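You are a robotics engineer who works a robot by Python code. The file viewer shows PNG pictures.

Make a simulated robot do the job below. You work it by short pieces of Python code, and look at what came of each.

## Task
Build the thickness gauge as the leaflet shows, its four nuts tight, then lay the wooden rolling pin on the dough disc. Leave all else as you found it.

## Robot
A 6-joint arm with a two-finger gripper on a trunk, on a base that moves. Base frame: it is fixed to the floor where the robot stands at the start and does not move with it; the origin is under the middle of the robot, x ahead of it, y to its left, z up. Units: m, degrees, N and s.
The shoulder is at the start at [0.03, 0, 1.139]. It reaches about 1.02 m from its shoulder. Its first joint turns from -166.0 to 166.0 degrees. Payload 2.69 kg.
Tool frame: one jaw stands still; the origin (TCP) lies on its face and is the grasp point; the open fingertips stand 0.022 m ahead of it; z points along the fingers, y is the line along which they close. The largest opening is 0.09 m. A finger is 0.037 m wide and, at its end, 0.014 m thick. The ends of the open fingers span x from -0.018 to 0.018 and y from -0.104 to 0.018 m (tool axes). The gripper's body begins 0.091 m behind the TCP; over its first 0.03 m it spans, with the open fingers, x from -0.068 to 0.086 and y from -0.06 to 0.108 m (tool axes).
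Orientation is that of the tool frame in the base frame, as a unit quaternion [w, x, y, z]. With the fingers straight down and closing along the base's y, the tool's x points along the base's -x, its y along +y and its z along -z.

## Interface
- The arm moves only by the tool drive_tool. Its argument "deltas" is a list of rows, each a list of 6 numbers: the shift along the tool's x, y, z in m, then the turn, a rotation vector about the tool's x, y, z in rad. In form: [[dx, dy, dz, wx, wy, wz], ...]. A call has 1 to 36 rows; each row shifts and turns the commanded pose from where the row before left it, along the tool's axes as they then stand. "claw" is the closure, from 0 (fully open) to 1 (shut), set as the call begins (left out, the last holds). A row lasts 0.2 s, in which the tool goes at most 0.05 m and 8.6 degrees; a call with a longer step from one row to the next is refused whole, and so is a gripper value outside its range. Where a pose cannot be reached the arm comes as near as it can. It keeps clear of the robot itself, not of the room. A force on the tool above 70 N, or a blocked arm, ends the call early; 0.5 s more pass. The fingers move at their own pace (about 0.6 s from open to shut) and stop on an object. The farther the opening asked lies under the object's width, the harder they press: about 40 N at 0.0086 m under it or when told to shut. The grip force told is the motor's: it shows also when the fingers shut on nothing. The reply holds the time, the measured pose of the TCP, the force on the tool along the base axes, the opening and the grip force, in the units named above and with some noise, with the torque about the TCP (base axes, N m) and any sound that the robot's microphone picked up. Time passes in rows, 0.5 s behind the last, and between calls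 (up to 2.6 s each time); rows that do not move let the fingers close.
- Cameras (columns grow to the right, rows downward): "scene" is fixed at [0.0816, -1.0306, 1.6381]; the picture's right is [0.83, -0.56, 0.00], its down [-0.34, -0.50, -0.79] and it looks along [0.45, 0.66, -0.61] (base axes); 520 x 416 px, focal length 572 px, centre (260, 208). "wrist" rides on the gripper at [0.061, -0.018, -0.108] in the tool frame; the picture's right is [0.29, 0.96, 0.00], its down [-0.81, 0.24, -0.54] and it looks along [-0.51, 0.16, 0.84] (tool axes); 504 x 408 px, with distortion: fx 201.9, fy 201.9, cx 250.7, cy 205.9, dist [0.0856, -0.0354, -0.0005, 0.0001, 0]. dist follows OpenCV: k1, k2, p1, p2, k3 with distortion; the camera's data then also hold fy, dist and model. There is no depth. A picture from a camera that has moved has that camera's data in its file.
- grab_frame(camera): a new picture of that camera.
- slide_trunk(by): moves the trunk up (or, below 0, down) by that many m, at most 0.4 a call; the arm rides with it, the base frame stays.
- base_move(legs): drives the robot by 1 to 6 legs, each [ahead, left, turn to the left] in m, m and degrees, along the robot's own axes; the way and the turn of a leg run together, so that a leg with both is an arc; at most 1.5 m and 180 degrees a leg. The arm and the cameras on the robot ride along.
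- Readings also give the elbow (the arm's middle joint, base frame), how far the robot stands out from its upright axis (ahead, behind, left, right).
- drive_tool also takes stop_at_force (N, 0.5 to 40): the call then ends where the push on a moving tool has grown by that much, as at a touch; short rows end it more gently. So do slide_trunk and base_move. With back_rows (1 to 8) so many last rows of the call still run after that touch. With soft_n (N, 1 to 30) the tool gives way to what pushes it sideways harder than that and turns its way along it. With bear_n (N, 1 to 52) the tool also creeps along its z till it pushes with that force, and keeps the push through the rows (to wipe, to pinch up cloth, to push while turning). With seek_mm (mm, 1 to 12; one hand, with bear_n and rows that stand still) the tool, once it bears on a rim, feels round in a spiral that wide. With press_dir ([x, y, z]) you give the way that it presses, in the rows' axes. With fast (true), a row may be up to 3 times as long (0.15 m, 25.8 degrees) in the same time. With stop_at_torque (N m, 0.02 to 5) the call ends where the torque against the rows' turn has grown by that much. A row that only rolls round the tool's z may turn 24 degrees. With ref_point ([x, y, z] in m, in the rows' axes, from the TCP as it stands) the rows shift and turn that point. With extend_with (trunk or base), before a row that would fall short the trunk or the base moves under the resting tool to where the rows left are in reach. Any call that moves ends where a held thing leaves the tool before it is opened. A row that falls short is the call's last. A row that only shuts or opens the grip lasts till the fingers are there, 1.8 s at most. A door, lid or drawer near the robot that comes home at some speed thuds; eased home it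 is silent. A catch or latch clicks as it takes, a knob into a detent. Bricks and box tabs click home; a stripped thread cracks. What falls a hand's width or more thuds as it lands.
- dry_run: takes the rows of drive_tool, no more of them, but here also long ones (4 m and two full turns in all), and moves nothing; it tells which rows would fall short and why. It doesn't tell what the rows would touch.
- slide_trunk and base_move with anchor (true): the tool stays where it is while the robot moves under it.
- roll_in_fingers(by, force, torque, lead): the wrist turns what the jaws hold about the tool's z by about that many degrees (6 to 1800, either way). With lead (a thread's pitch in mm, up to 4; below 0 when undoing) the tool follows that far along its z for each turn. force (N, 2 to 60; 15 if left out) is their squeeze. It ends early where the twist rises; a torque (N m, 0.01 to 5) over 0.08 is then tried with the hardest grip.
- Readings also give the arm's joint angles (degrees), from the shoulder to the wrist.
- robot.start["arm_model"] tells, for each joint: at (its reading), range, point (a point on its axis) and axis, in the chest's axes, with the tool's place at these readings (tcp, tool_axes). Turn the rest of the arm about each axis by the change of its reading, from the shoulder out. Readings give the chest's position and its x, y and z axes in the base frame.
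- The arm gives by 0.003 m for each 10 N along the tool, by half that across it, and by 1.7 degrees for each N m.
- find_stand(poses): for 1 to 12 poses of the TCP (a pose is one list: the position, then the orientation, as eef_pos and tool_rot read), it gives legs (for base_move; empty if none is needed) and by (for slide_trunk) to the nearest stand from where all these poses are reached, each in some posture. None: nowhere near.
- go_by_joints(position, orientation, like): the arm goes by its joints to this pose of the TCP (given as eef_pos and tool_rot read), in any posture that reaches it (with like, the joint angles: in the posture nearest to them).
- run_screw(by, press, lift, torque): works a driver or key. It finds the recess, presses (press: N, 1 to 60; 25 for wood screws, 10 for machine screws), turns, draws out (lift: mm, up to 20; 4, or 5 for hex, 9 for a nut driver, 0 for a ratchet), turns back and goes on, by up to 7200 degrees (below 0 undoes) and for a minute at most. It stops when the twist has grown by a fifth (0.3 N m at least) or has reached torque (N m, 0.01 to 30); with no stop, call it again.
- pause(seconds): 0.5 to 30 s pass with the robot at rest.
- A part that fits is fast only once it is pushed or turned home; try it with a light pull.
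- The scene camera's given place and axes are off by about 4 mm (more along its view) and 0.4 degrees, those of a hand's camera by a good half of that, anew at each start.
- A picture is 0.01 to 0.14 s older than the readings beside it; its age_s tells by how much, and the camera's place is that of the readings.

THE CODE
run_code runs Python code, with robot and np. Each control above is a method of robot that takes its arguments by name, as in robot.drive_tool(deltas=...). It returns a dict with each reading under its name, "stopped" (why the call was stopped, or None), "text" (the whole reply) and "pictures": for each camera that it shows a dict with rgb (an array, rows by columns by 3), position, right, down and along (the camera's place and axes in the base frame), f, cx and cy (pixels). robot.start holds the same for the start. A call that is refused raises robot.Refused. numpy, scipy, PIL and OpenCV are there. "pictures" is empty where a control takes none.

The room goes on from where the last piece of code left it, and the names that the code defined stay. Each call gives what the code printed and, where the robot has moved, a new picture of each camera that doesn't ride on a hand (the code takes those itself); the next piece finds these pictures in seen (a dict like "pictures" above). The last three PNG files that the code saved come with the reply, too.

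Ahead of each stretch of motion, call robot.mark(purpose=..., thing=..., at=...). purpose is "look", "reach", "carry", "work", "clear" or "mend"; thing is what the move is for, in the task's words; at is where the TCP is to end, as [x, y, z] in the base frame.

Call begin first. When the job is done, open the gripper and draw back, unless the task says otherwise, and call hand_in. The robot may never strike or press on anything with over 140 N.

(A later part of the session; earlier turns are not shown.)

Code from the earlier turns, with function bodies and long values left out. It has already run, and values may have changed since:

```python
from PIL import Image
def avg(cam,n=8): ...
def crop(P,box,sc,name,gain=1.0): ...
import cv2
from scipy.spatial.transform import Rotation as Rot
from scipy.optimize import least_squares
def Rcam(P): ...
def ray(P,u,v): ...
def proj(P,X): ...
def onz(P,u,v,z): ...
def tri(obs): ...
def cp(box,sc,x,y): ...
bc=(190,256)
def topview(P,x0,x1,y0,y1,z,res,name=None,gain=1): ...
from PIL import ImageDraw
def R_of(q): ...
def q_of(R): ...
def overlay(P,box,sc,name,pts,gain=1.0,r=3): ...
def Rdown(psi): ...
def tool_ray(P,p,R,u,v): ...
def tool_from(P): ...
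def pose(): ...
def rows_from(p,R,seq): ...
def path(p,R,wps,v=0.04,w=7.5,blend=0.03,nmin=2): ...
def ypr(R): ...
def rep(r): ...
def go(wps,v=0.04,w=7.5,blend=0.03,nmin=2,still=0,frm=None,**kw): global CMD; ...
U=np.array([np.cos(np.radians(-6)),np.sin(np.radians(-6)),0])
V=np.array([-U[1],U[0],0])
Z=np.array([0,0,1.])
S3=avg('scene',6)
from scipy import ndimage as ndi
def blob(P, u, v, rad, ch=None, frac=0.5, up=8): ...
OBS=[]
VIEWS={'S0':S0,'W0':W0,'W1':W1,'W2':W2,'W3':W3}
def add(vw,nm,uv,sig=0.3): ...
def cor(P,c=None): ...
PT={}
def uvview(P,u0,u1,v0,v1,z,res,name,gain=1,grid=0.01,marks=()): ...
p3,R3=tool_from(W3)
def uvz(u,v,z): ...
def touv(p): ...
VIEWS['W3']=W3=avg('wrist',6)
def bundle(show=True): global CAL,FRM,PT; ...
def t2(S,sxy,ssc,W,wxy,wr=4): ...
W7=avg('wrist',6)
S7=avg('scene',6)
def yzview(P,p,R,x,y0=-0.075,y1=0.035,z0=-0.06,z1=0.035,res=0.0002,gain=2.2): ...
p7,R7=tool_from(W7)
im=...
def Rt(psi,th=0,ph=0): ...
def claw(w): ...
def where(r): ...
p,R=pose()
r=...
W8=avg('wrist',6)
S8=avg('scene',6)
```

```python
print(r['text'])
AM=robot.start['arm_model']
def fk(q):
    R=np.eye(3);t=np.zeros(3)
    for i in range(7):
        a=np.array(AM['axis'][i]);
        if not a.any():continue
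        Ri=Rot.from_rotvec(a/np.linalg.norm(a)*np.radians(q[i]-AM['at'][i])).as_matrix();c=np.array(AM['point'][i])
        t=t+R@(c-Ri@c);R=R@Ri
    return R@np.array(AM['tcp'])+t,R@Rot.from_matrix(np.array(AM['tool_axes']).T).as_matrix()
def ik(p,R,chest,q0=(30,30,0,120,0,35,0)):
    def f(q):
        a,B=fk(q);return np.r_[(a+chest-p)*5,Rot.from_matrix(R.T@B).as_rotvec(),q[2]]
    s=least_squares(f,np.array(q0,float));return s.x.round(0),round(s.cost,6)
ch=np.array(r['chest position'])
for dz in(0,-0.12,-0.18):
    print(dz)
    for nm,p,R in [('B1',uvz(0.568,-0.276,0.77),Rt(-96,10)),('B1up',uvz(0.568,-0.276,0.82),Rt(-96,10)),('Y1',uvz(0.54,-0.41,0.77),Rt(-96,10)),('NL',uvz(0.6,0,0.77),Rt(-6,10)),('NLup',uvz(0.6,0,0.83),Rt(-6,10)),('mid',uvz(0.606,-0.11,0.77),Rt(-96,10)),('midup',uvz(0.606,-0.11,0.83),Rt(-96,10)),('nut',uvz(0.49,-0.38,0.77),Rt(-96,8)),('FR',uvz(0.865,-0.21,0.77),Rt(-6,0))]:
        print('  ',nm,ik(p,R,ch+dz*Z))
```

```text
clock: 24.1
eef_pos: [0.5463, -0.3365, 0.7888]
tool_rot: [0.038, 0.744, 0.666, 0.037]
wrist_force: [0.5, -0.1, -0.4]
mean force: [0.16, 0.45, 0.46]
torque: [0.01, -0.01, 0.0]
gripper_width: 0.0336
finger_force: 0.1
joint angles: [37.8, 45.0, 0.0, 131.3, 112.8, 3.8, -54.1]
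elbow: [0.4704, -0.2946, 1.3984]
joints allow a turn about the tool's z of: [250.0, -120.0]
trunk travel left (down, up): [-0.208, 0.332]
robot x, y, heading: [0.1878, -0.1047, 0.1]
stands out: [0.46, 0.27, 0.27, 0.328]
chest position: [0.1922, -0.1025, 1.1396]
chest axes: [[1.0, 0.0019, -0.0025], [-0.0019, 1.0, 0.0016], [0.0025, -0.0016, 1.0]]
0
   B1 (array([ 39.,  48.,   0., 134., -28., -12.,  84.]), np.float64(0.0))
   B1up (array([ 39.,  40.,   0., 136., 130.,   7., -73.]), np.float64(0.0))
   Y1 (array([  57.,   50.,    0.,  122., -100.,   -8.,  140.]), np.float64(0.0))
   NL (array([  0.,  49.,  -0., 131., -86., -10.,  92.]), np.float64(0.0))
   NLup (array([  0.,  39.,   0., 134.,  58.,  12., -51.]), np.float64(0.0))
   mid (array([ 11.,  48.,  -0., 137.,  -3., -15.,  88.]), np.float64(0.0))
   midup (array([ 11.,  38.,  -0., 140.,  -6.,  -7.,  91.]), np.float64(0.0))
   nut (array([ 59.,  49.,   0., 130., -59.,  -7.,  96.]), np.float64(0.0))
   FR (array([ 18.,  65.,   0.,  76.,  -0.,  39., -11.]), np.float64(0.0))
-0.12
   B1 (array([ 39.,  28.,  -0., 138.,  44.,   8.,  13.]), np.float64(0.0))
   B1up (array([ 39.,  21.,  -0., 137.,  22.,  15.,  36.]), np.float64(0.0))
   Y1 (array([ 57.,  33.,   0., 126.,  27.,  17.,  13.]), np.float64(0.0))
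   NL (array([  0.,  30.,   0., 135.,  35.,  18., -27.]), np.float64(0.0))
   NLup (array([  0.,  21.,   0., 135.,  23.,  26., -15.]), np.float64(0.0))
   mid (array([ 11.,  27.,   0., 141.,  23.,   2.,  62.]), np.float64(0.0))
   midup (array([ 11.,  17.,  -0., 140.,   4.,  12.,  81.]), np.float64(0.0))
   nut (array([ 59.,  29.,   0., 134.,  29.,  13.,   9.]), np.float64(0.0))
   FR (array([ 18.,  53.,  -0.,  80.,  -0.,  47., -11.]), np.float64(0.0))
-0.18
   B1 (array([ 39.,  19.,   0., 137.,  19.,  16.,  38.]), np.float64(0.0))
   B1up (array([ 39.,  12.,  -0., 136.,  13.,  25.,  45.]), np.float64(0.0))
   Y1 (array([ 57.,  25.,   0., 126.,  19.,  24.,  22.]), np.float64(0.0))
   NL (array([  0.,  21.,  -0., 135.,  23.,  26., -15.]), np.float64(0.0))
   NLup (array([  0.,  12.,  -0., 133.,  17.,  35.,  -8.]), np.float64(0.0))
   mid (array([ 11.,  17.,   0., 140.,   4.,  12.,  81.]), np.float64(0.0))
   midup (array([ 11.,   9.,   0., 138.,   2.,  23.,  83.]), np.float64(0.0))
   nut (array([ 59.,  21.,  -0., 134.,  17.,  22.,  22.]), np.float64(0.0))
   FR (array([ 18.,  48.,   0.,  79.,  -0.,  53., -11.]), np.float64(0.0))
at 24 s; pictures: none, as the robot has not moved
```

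```python
p,R=pose()
robot.mark(purpose='mend',thing='blue strip',at=[float(x) for x in p+0.025*Z])
r=go([(p+0.025*Z,R)],v=0.007);where(r);print(r['joint angles'])
r=rep(robot.slide_trunk(by=-0.195,anchor=True));where(r);print(r['text'])
```

```text
t 25.7 stop None pos [ 0.5449 -0.3361  0.8133] ypr [-96.33   0.36   6.23] F [-0.2, 0.1, 0.1] T [0.03, 0.0, 0.02] w 0.0336 ff 0.0
    {"joints allow a turn about the tool's z of": [190.0, -170.0]}
uv [ 0.5771 -0.2773  0.8133] [ 0.5765 -0.2777  0.8131]
[37.9, 41.0, 0.0, 132.6, 73.1, 3.7, -14.3]
t 29.2 stop None pos [ 0.5451 -0.3375  0.8147] ypr [-96.34   0.39   6.  ] F [-0.3, -0.4, 0.6] T [0.04, 0.04, -0.02] w 0.0336 ff 0.0
uv [ 0.5774 -0.2787  0.8147] [ 0.5762 -0.2765  0.8138]
clock: 29.2
eef_pos: [0.5441, -0.3352, 0.8138]
tool_rot: [0.037, 0.745, 0.665, 0.038]
wrist_force: [-0.3, -0.4, 0.6]
torque: [0.04, 0.04, -0.02]
gripper_width: 0.0336
finger_force: 0.0
joint angles: [37.9, 12.5, 0.0, 131.5, 6.8, 31.1, 52.9]
elbow: [0.321, -0.1804, 1.3321]
trunk travel left (down, up): [-0.013, 0.527]
robot x, y, heading: [0.1878, -0.1047, 0.1]
stands out: [0.458, 0.27, 0.27, 0.328]
chest position: [0.1897, -0.1024, 0.9431]
chest axes: [[1.0, 0.0019, -0.0017], [-0.0019, 1.0, 0.001], [0.0017, -0.001, 1.0]]
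at 29 s; pictures: scene
```

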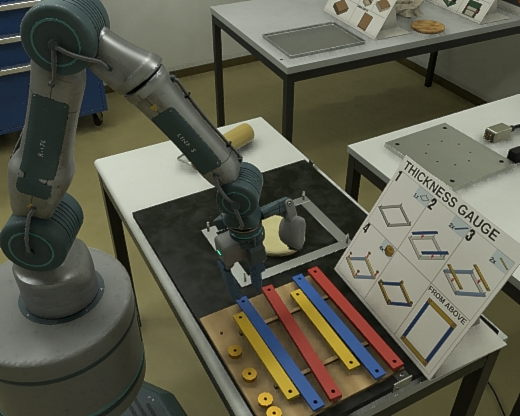

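```python
a=touv(onz(cor(W8),*blob(W8,*cp((100,110),4,465,207),9)[:2],0.7608));b=touv(onz(cor(S8),*blob(S8,*cp(bc,6,751,875),3.6)[:2],0.7608));print(a,b,-96+np.degrees(np.arctan2(b[0]-a[0],a[1]-b[1])))
robot.mark(purpose='reach',thing='blue strip',at=[float(x) for x in uvz(0.5685,-0.2755,0.771)])
r=go([(uvz(0.5685,-0.2755,0.794),Rt(-95.8,10))],v=0.012,w=3,still=1);where(r)
W9=avg('wrist',4);uvview(cor(W9),0.50,0.65,-0.36,-0.18,PT['B1a'][2],0.00015,'c.png',1.5)
```

```text
[ 0.5549 -0.2721  0.7608] [ 0.5567 -0.545   0.7608] -95.61725086203782
t 30.5 stop None pos [ 0.5372 -0.3328  0.7943] ypr [-95.77  -0.1   10.14] F [-0.3, -0.4, -0.5] T [0.01, 0.06, 0.02] w 0.0336 ff 0.0
    {"joints allow a turn about the tool's z of": [130.0, -210.0]}
uv [ 0.5691 -0.2748  0.7943] [ 0.5687 -0.2731  0.7933]
at 31 s; pictures: scene, c.png
```

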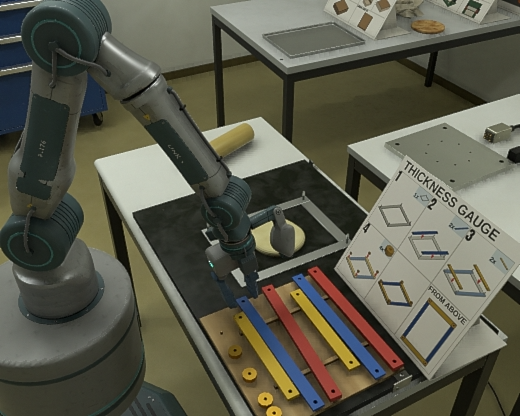

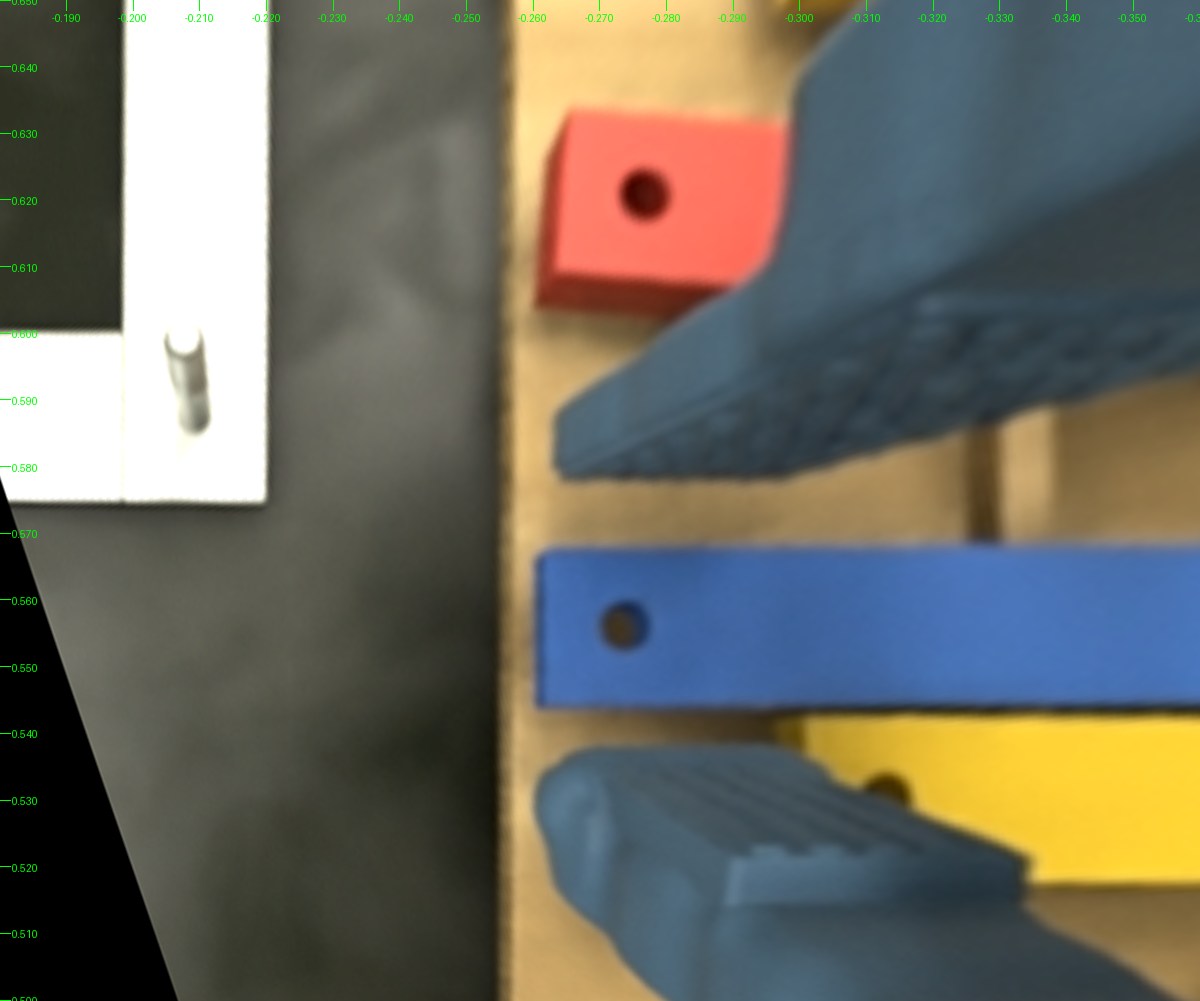

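```python
p,R=pose()
r=go([(np.r_[p[:2],0.764]-0.0005*V,R)],v=0.003,stop_at_force=4);where(r)
W9=avg('wrist',4);crop(W9,(100,110,360,400),4,'a.png',1.6)
S9=avg('scene',4);crop(S9,(190,256,420,416),6,'b.png',1.3)
```

```text
t 33.1 stop stopped in row 11: the force on the tool changed by as much as was asked; the commanded pose now lies on the row's line, as far along as the tool got pos [ 0.5366 -0.3334  0.7703] ypr [-95.67  -0.08   9.93] F [0.1, 0.6, 1.4] T [0.0, 0.04, -0.03] w 0.0335 ff 0.1
    {"joints allow a turn about the tool's z of": [130.0, -210.0], 'stopped in row 11': "the force on the tool changed by as much as was asked; the commanded pose now lies on the row's line, as far along as the tool got"}
uv [ 0.5685 -0.2755  0.7703] [ 0.5683 -0.2752  0.7702]
at 33 s; pictures: scene, a.png, b.png
```

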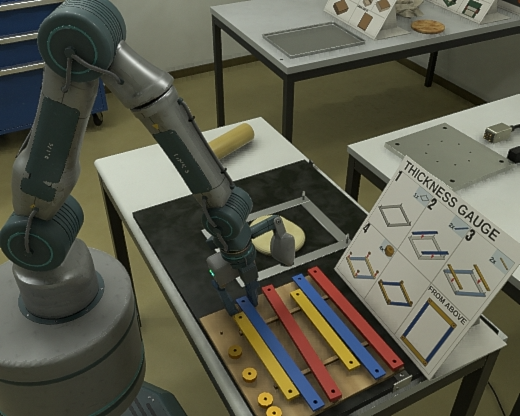

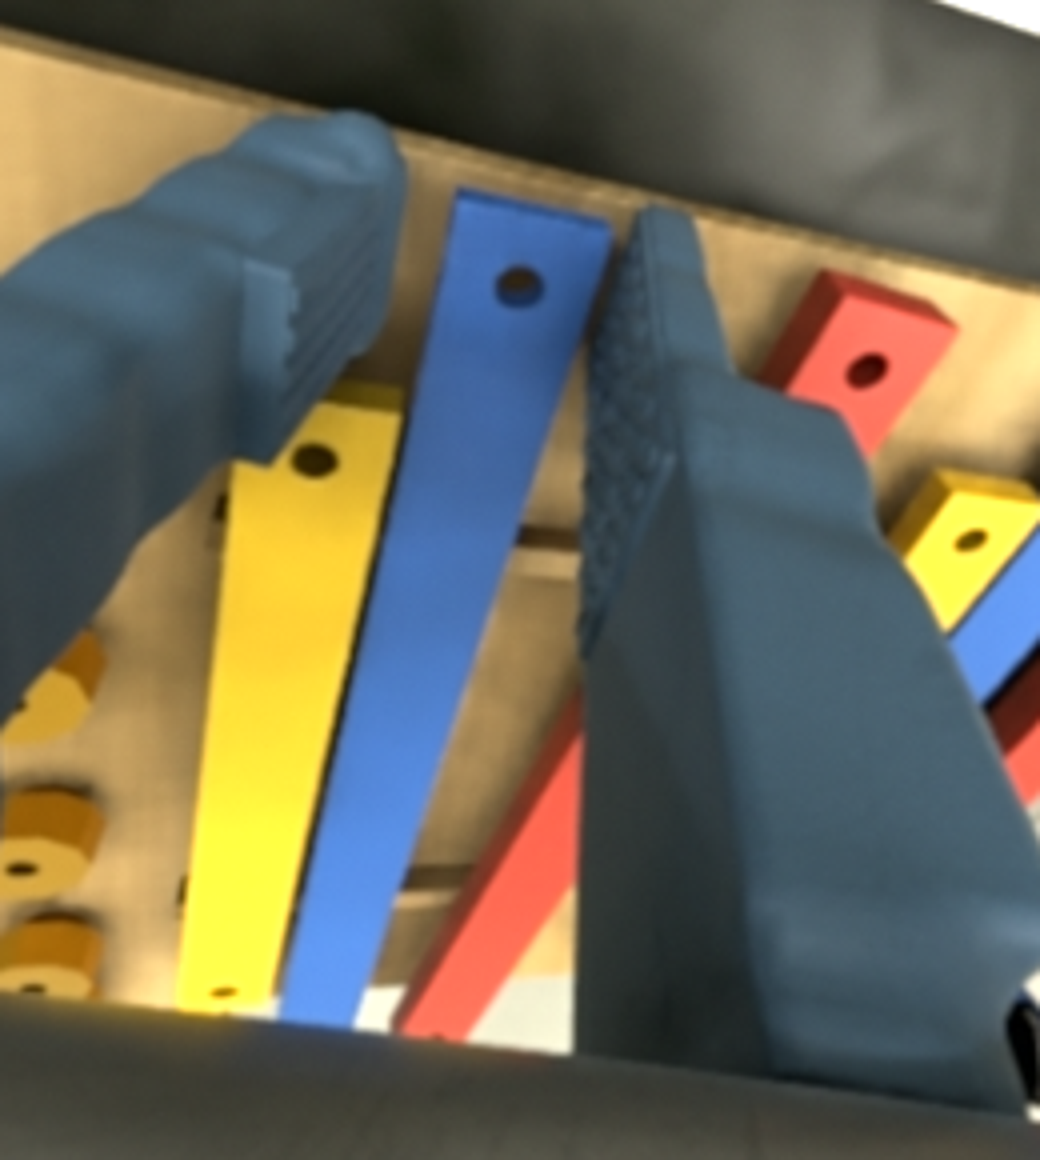

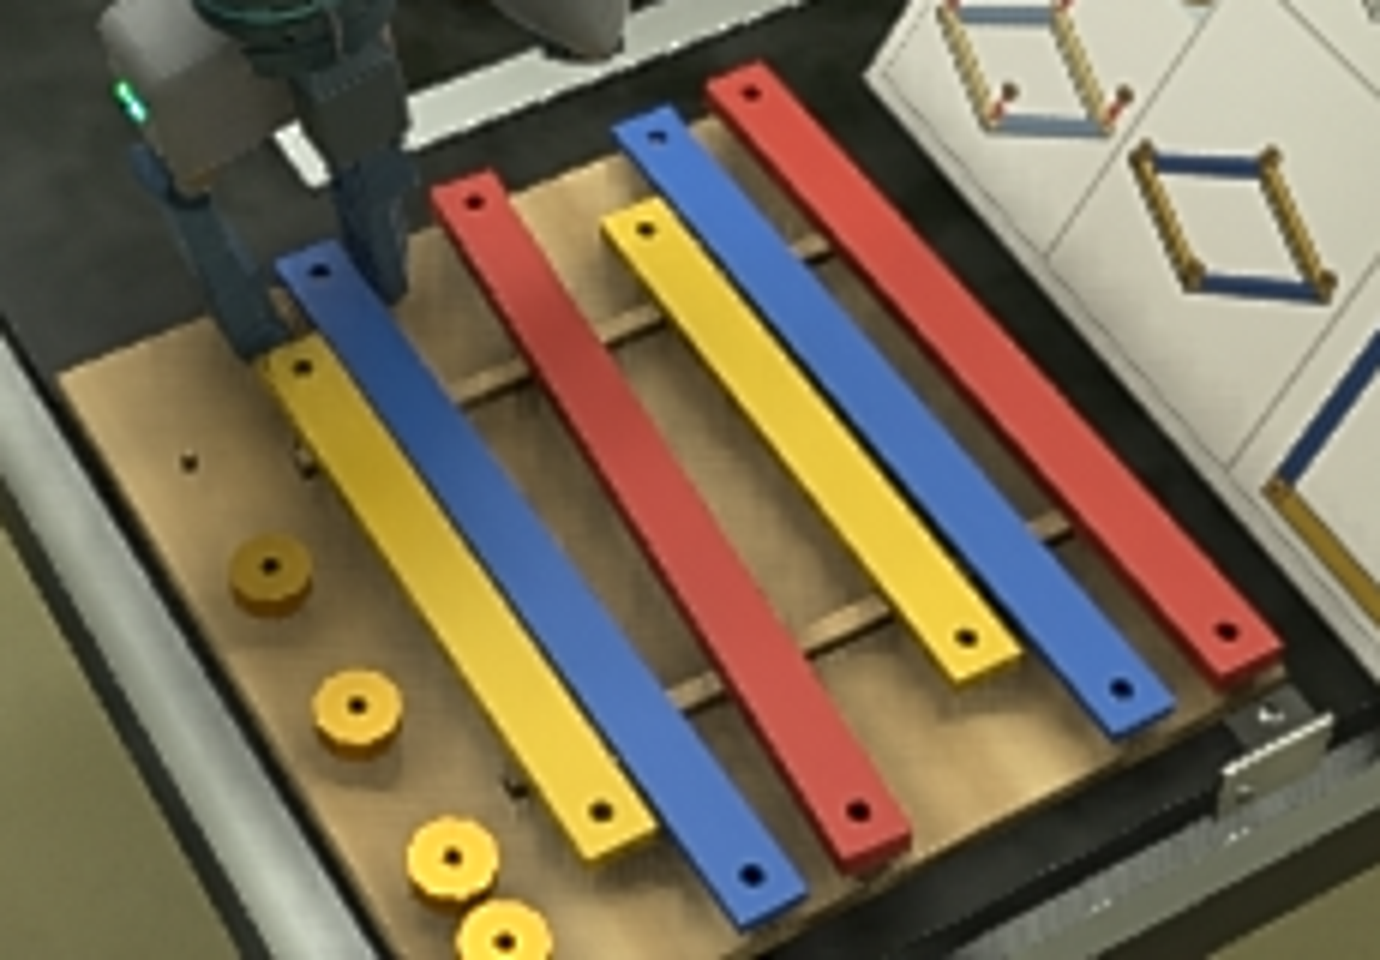

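```python
def shift(d,n=2,pre=0,still=0,**kw):
    p,R=pose();row=[float(x) for x in R.T@np.array(d)/n]+[0.,0.,0.]
    return rep(robot.drive_tool(deltas=[[0.]*6]*pre+[row]*n+[[0.]*6]*still,**kw))
r=shift(-0.0016*Z,1,pre=1,claw=claw(0.028));where(r)
r=rep(robot.drive_tool(deltas=[[0]*6]*2,claw=claw(0.016)))
W9=avg('wrist',4);crop(W9,(100,110,360,400),4,'a.png',1.6)
S9=avg('scene',4);crop(S9,(190,256,420,416),6,'b.png',1.3)
```

```text
t 34.1 stop None pos [ 0.5365 -0.3326  0.7687] ypr [-95.85  -0.01   9.85] F [-0.2, 0.5, -0.3] T [0.0, -0.02, 0.02] w 0.0277 ff 0.0
    {"joints allow a turn about the tool's z of": [130.0, -210.0]}
uv [ 0.5684 -0.2747  0.7687] [ 0.5677 -0.2746  0.7687]
t 35.0 stop None pos [ 0.5363 -0.3315  0.7703] ypr [-95.85  -0.01  10.19] F [-0.3, 0.5, -0.4] T [0.1, 0.01, 0.03] w 0.0235 ff 39.7
    {'mean force': [-0.37, -0.1, 0.3], "joints allow a turn about the tool's z of": [130.0, -210.0]}
at 35 s; pictures: scene, a.png, b.png
```

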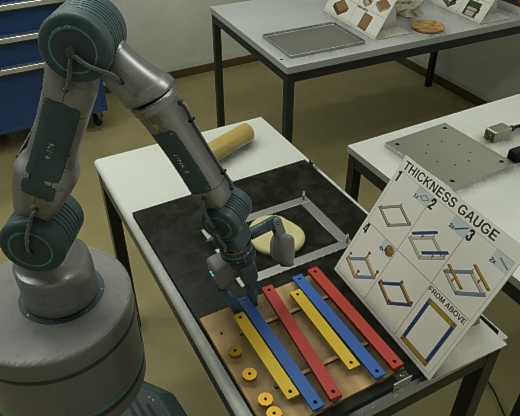

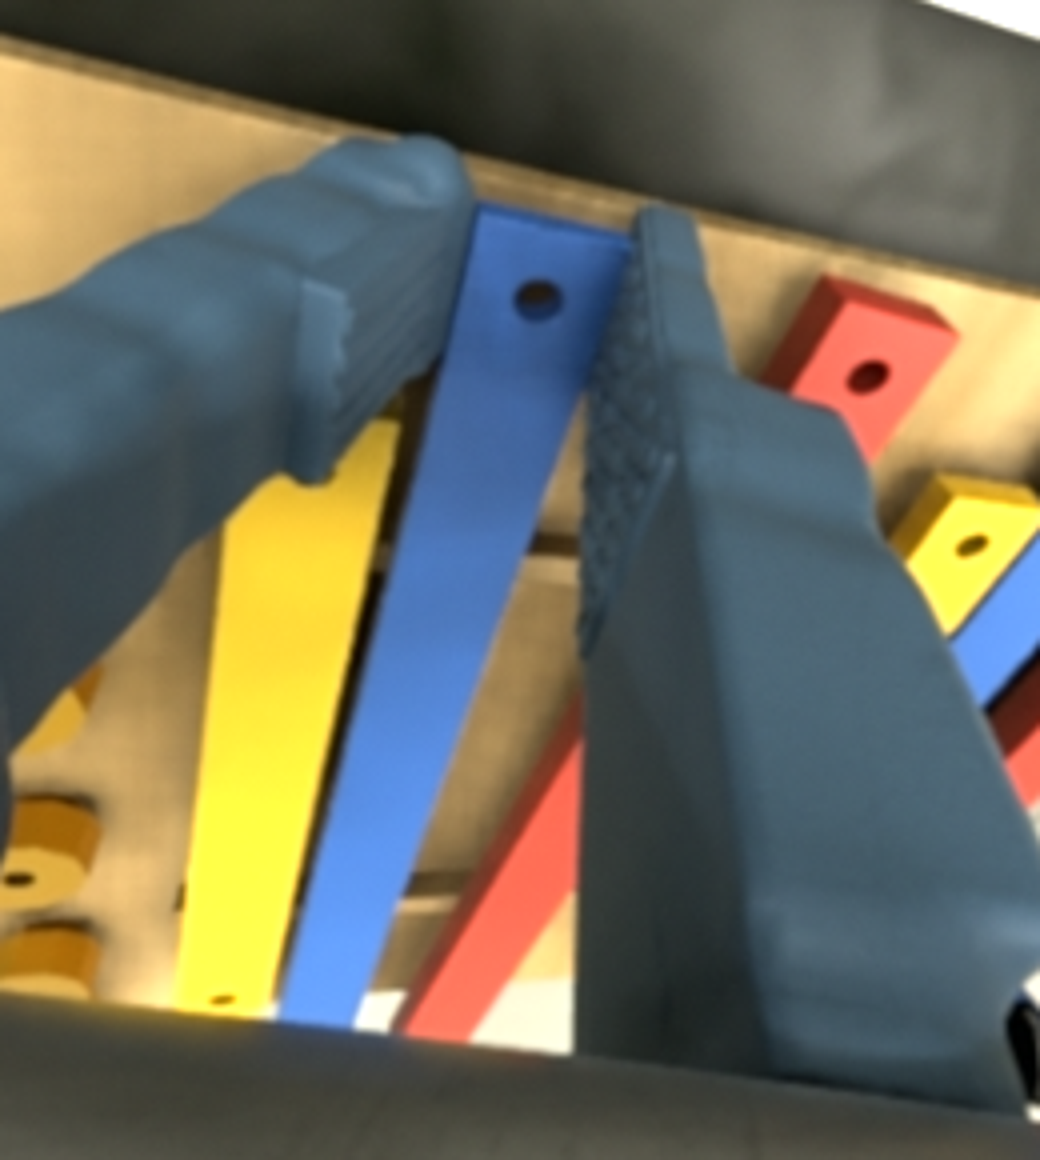

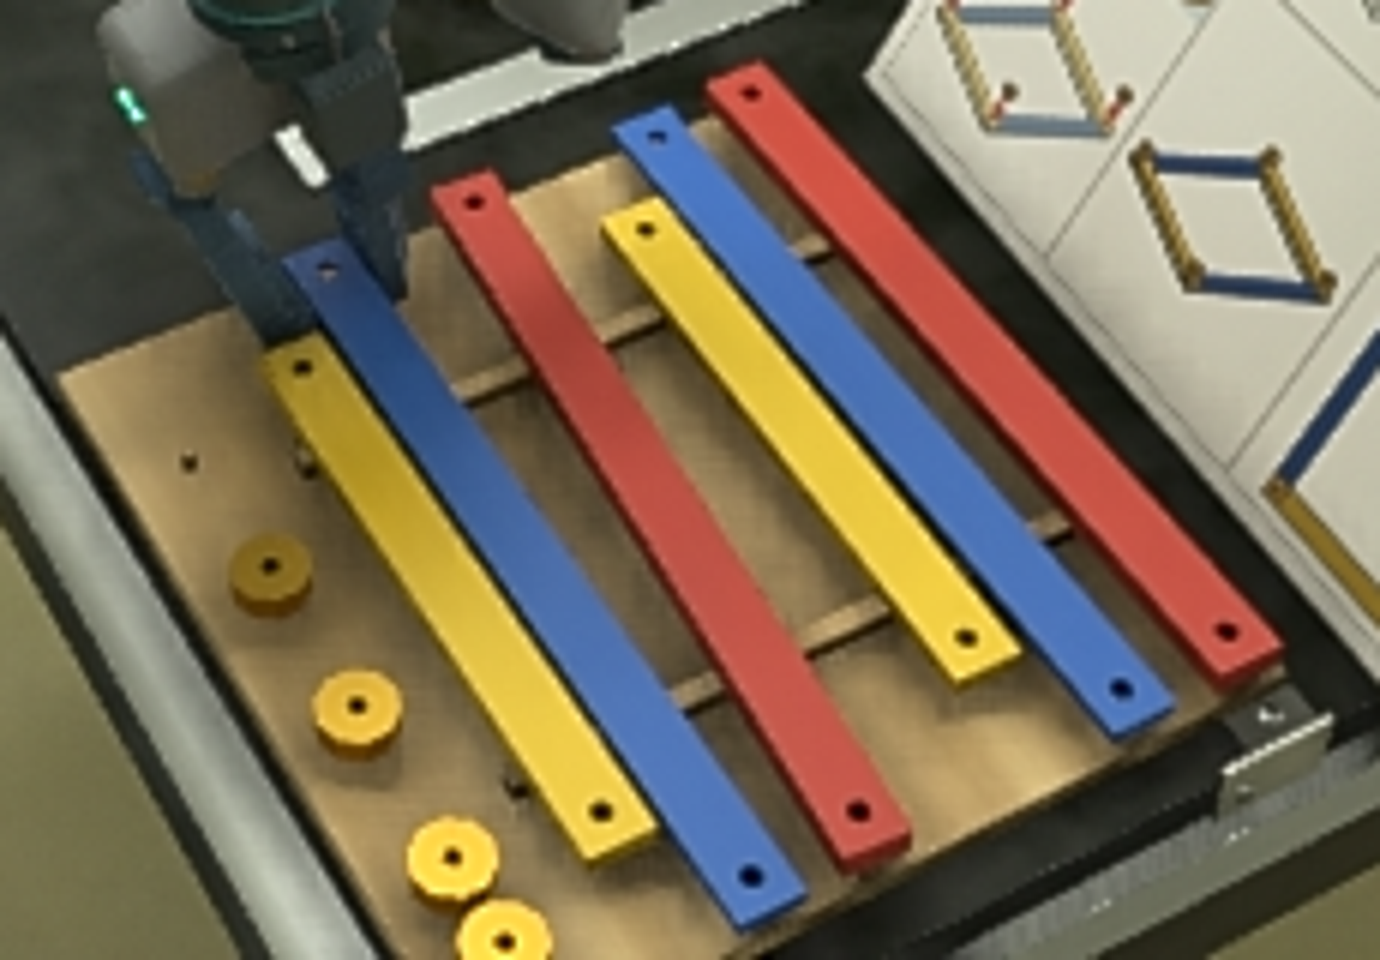

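```python
p,R=pose()
# holes in the tool frame at the grip
ha=onz(cor(W9),*blob(W9,*cp((100,110),4,538,300),10)[:2],0.7612);hb=onz(cor(S9),*blob(S9,*cp(bc,6,750,876),3.6)[:2],0.7608)
HA=R.T@(ha-p);HB=R.T@(hb-p);print(HA,HB,np.linalg.norm(HA-HB))
robot.mark(purpose='carry',thing='blue strip',at=[float(x) for x in uvz(0.597,-0.001,0.768)])
r=go([(p+0.012*Z,R),(p+0.05*Z+0.003*V,R)],v=0.014,still=1);where(r)
Wa=avg('wrist',4);crop(Wa,(100,110,360,400),4,'a.png',1.6)
Sa=avg('scene',4);p,R=pose();overlay(cor(Sa),(190,236,420,416),6,'b.png',[p+R@HA,p+R@HB],1.3)
```

```text
[ 0.0016 -0.0113  0.0072] [-0.2714 -0.0139  0.0072] 0.2730595352899316
t 36.8 stop None pos [ 0.5363 -0.33    0.8198] ypr [-95.87   0.01  10.23] F [1.2, -0.9, -0.5] T [0.08, -0.01, 0.02] w 0.0235 ff 38.7
    {"joints allow a turn about the tool's z of": [120.0, -220.0]}
uv [ 0.5679 -0.2722  0.8198] [ 0.5678 -0.2704  0.8199]
at 37 s; pictures: scene, a.png, b.png
```

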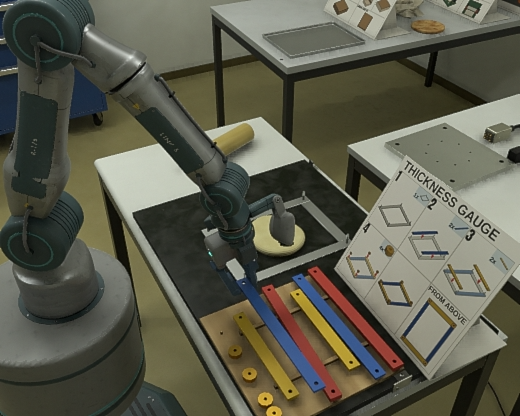

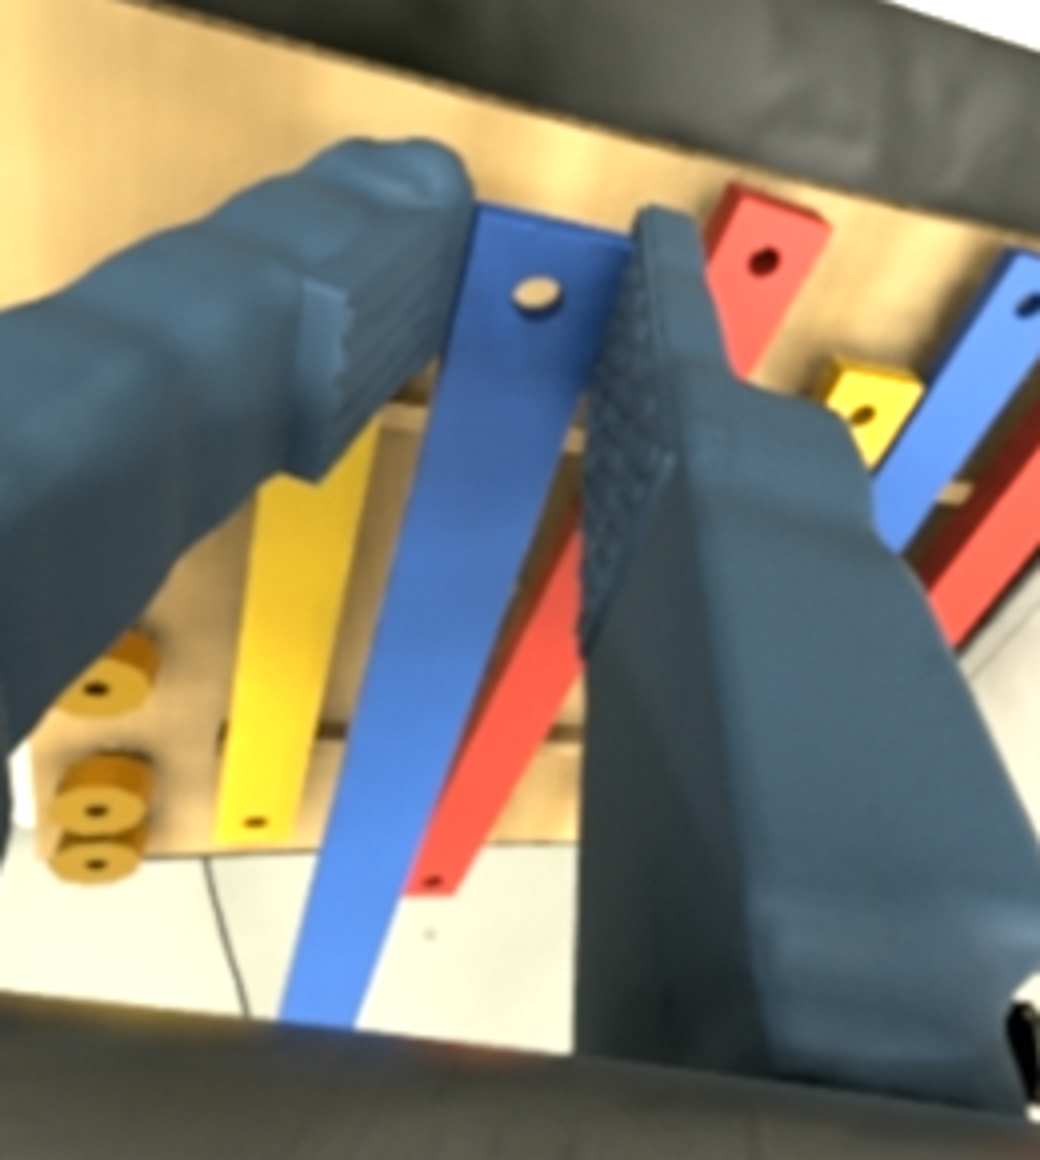

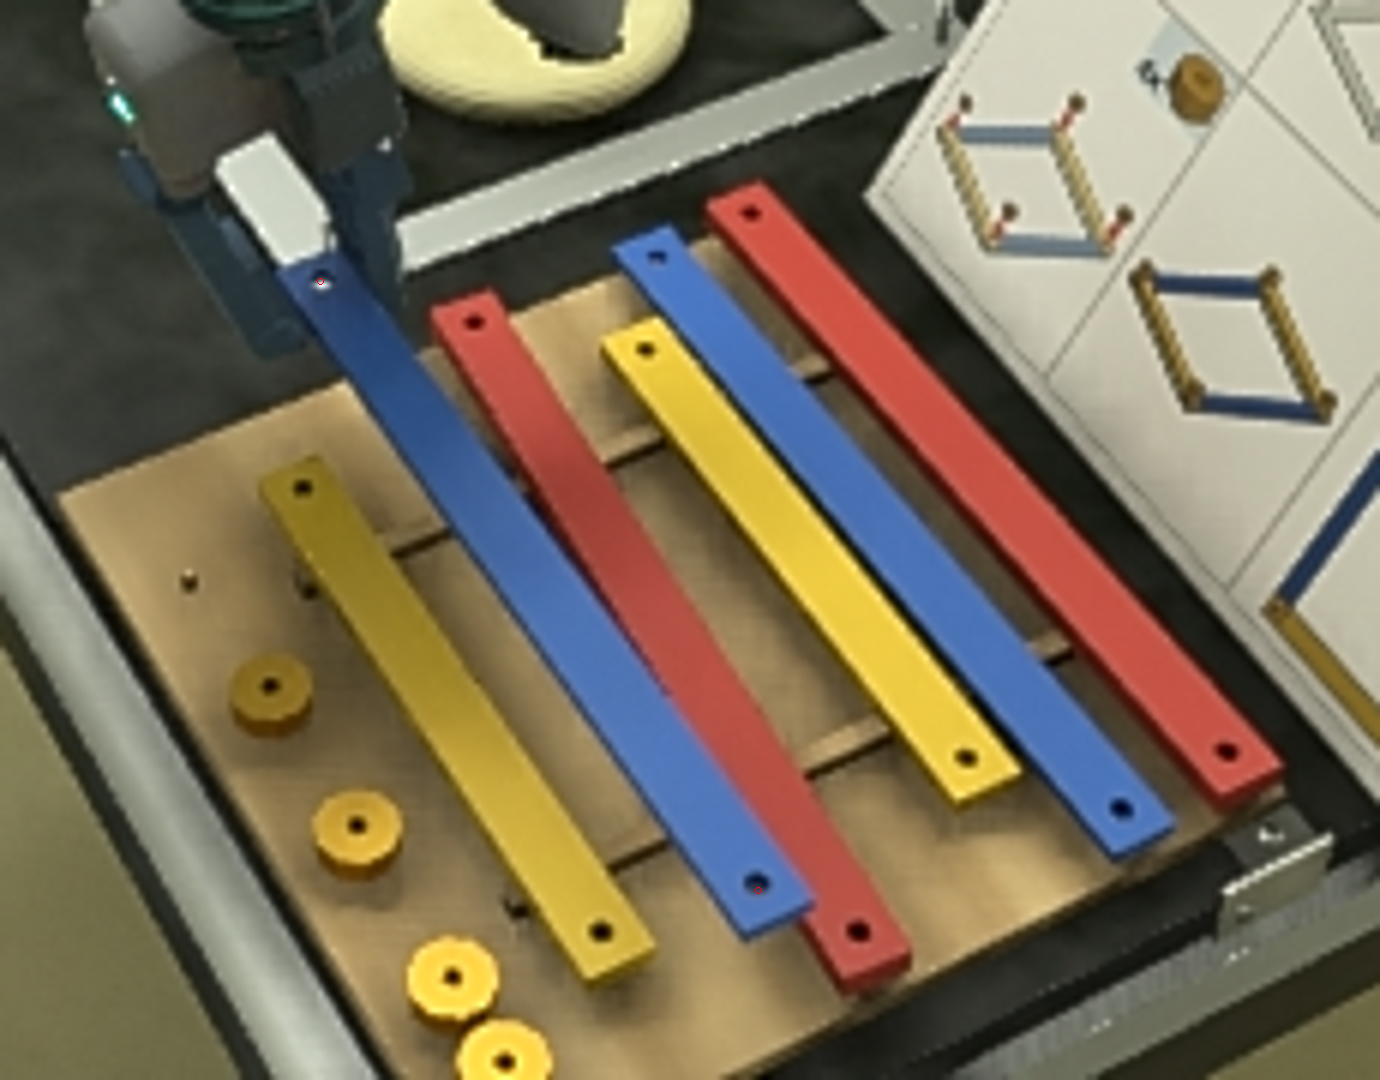

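```python
def pose_for(HA,HB,A,B,th,Rref):
    # tool pose that puts hole HA at A and HB toward B, with the lean kept
    d=(B-A)/np.linalg.norm(B-A);h=Rref@(HB-HA);h/=np.linalg.norm(h)
    ax=np.cross(h,d);R=Rot.from_rotvec(ax/max(np.linalg.norm(ax),1e-12)*np.arctan2(np.linalg.norm(ax),h@d)).as_matrix()@Rref
    return A-R@HA,R
off=0.022*U-0.027*V+0.022*Z
tp_,tR=pose_for(HA,HB,PT['tNL']+off,PT['tFL']+off,10,Rt(-6,10.1))
print(touv(tp_),ypr(tR))
r=go([(uvz(0.60,-0.12,0.822),Rt(-58,10.1)),(tp_,tR)],v=0.035,w=6,still=3);where(r)
Wb=avg('wrist',8);Sb=avg('scene',8);p,R=pose()
pts=[p+R@HA,p+R@HB]+[PT[k] for k in('tNL','bNL','tFL','bFL','oNL','oFL','iNL','iFL')]
overlay(cor(Wb),(60,80,360,400),4,'a.png',pts,1.4)
overlay(cor(Sb),(190,170,330,250),10,'b.png',pts,1.3)
```

```text
[ 0.6177 -0.0292  0.8017] [-5.7083 -0.0744 10.0996]
t 41.5 stop None pos [ 0.612  -0.0926  0.8006] ypr [-5.67 -0.02  9.81] F [-0.3, 0.1, -1.0] T [0.0, 0.06, -0.02] w 0.0235 ff 39.1
    {'mean force': [-0.27, -0.08, -0.44], "joints allow a turn about the tool's z of": [180.0, -160.0]}
uv [ 0.6183 -0.0282  0.8006] [ 0.6166 -0.0296  0.7998]
at 42 s; pictures: scene, a.png, b.png
```

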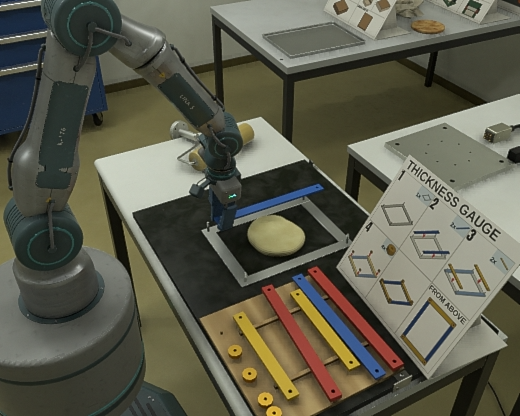

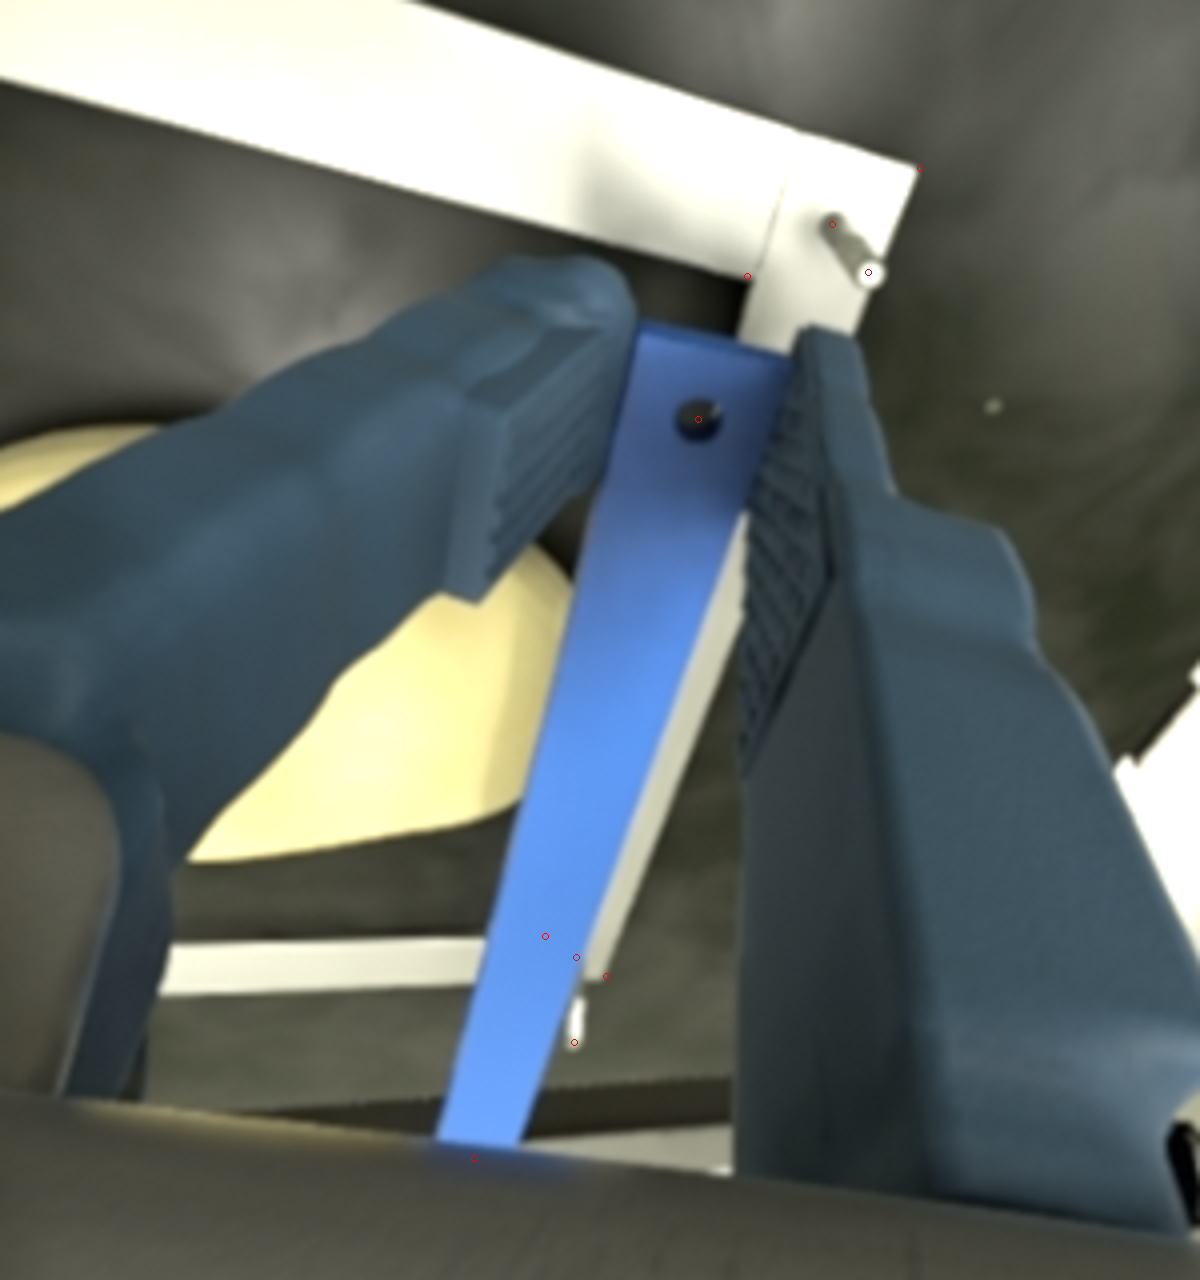

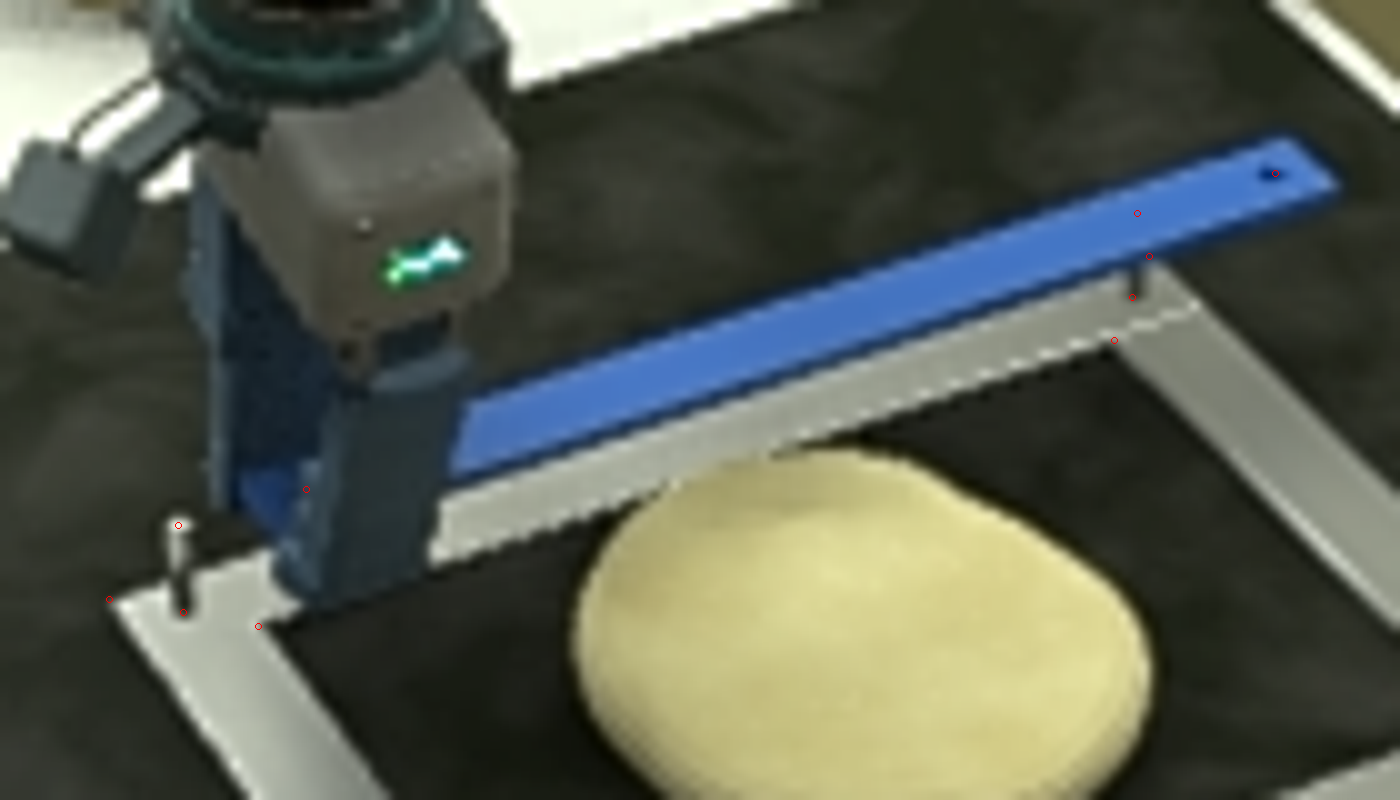

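```python
def edge_x(P,u,v,half=4.0):
    xs=np.arange(-half,half+1e-6,0.125)
    pr=np.stack([ndi.map_coordinates(P['rgb'][...,c],[np.full(xs.size,v),xs+u],order=1) for c in range(3)],-1)
    a=pr[:6].mean(0);b=pr[-6:].mean(0);n=np.linalg.norm(b-a)
    if n<30:return None
    t=(pr-a)@(b-a)/n**2;rs=np.linalg.norm(pr-a-np.outer(t,b-a),axis=1).max()
    i=np.where((t[:-1]<0.5)&(t[1:]>=0.5))[0]
    if len(i)!=1 or rs>0.25*n:return None
    i=i[0];return u+xs[i]+0.125*(0.5-t[i])/(t[i+1]-t[i])
def strip_edges(P,A,B,ts,hw=0.012,show=True):
    C=cor(P);d=(B-A)/np.linalg.norm(B-A);n=np.cross(Z,d);out=[]
    for t in ts:
        o=[]
        for s in(-1,1):
            X=A+t*d+s*hw*n;u,v=proj(C,X)[0];e=edge_x(P,u,v)
            o.append(np.nan if e is None else (onz(C,e,v,X[2])-A)@n)
        out.append([t,o[0],o[1],(o[0]+o[1])/2,o[1]-o[0]])
    out=np.array(out)
    if show:print((out*1e3).round(2))
    return out
p,R=pose();e=strip_edges(Wb,p+R@HA,p+R@HB,np.r_[np.arange(0.03,0.2,0.02),np.arange(0.2,0.256,0.008)])
VIEWS['Wb']=Wb
add('Wb','tNL',cp((60,80),4,870.5,273.5),0.25);add('Wb','tFL',cp((60,80),4,573,1043),0.3);add('Wb','sp1',cp((60,80),4,993,406),0.3);add('Wb','oNL',cp((60,80),4,919,168),0.4);add('Wb','oFL',cp((60,80),4,603,979),0.5);add('Wb','bNL',cp((60,80),4,833,225),0.5)
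OBS[:]=[o for o in OBS if o[1][0]!='i']
hb_s=blob(Sb,*cp((190,170),10,1270,174),3);print(hb_s,proj(cor(Sb),p+R@HB))
crop(Wb,(255,115,300,160),20,'a.png');crop(Wb,(180,305,225,350),20,'b.png')
```

```text
[[ 30.   -12.82  11.79  -0.52  24.61]
 [ 50.   -12.43  11.77  -0.33  24.2 ]
 [ 70.   -12.4   11.73  -0.34  24.13]
 [ 90.   -12.47  11.69  -0.39  24.16]
 [110.   -12.78  11.62  -0.58  24.4 ]
 [130.   -12.62  11.57  -0.53  24.19]
 [150.   -12.82  11.61  -0.61  24.43]
 [170.   -12.51  12.59   0.04  25.1 ]
 [190.   -12.63    nan    nan    nan]
 [200.   -12.82    nan    nan    nan]
 [208.   -12.82  11.94  -0.44  24.76]
 [216.   -12.63  11.97  -0.33  24.6 ]
 [224.   -12.57  11.96  -0.31  24.53]
 [232.   -12.83  12.14  -0.35  24.97]
 [240.   -12.98  12.12  -0.43  25.11]
 [248.   -13.2   12.25  -0.48  25.45]]
(np.float64(316.59933885083717), np.float64(186.97837867833587), np.float64(2.087310845835051)) [[317.0128 186.8847]]
at 42 s; pictures: a.png, b.png
```

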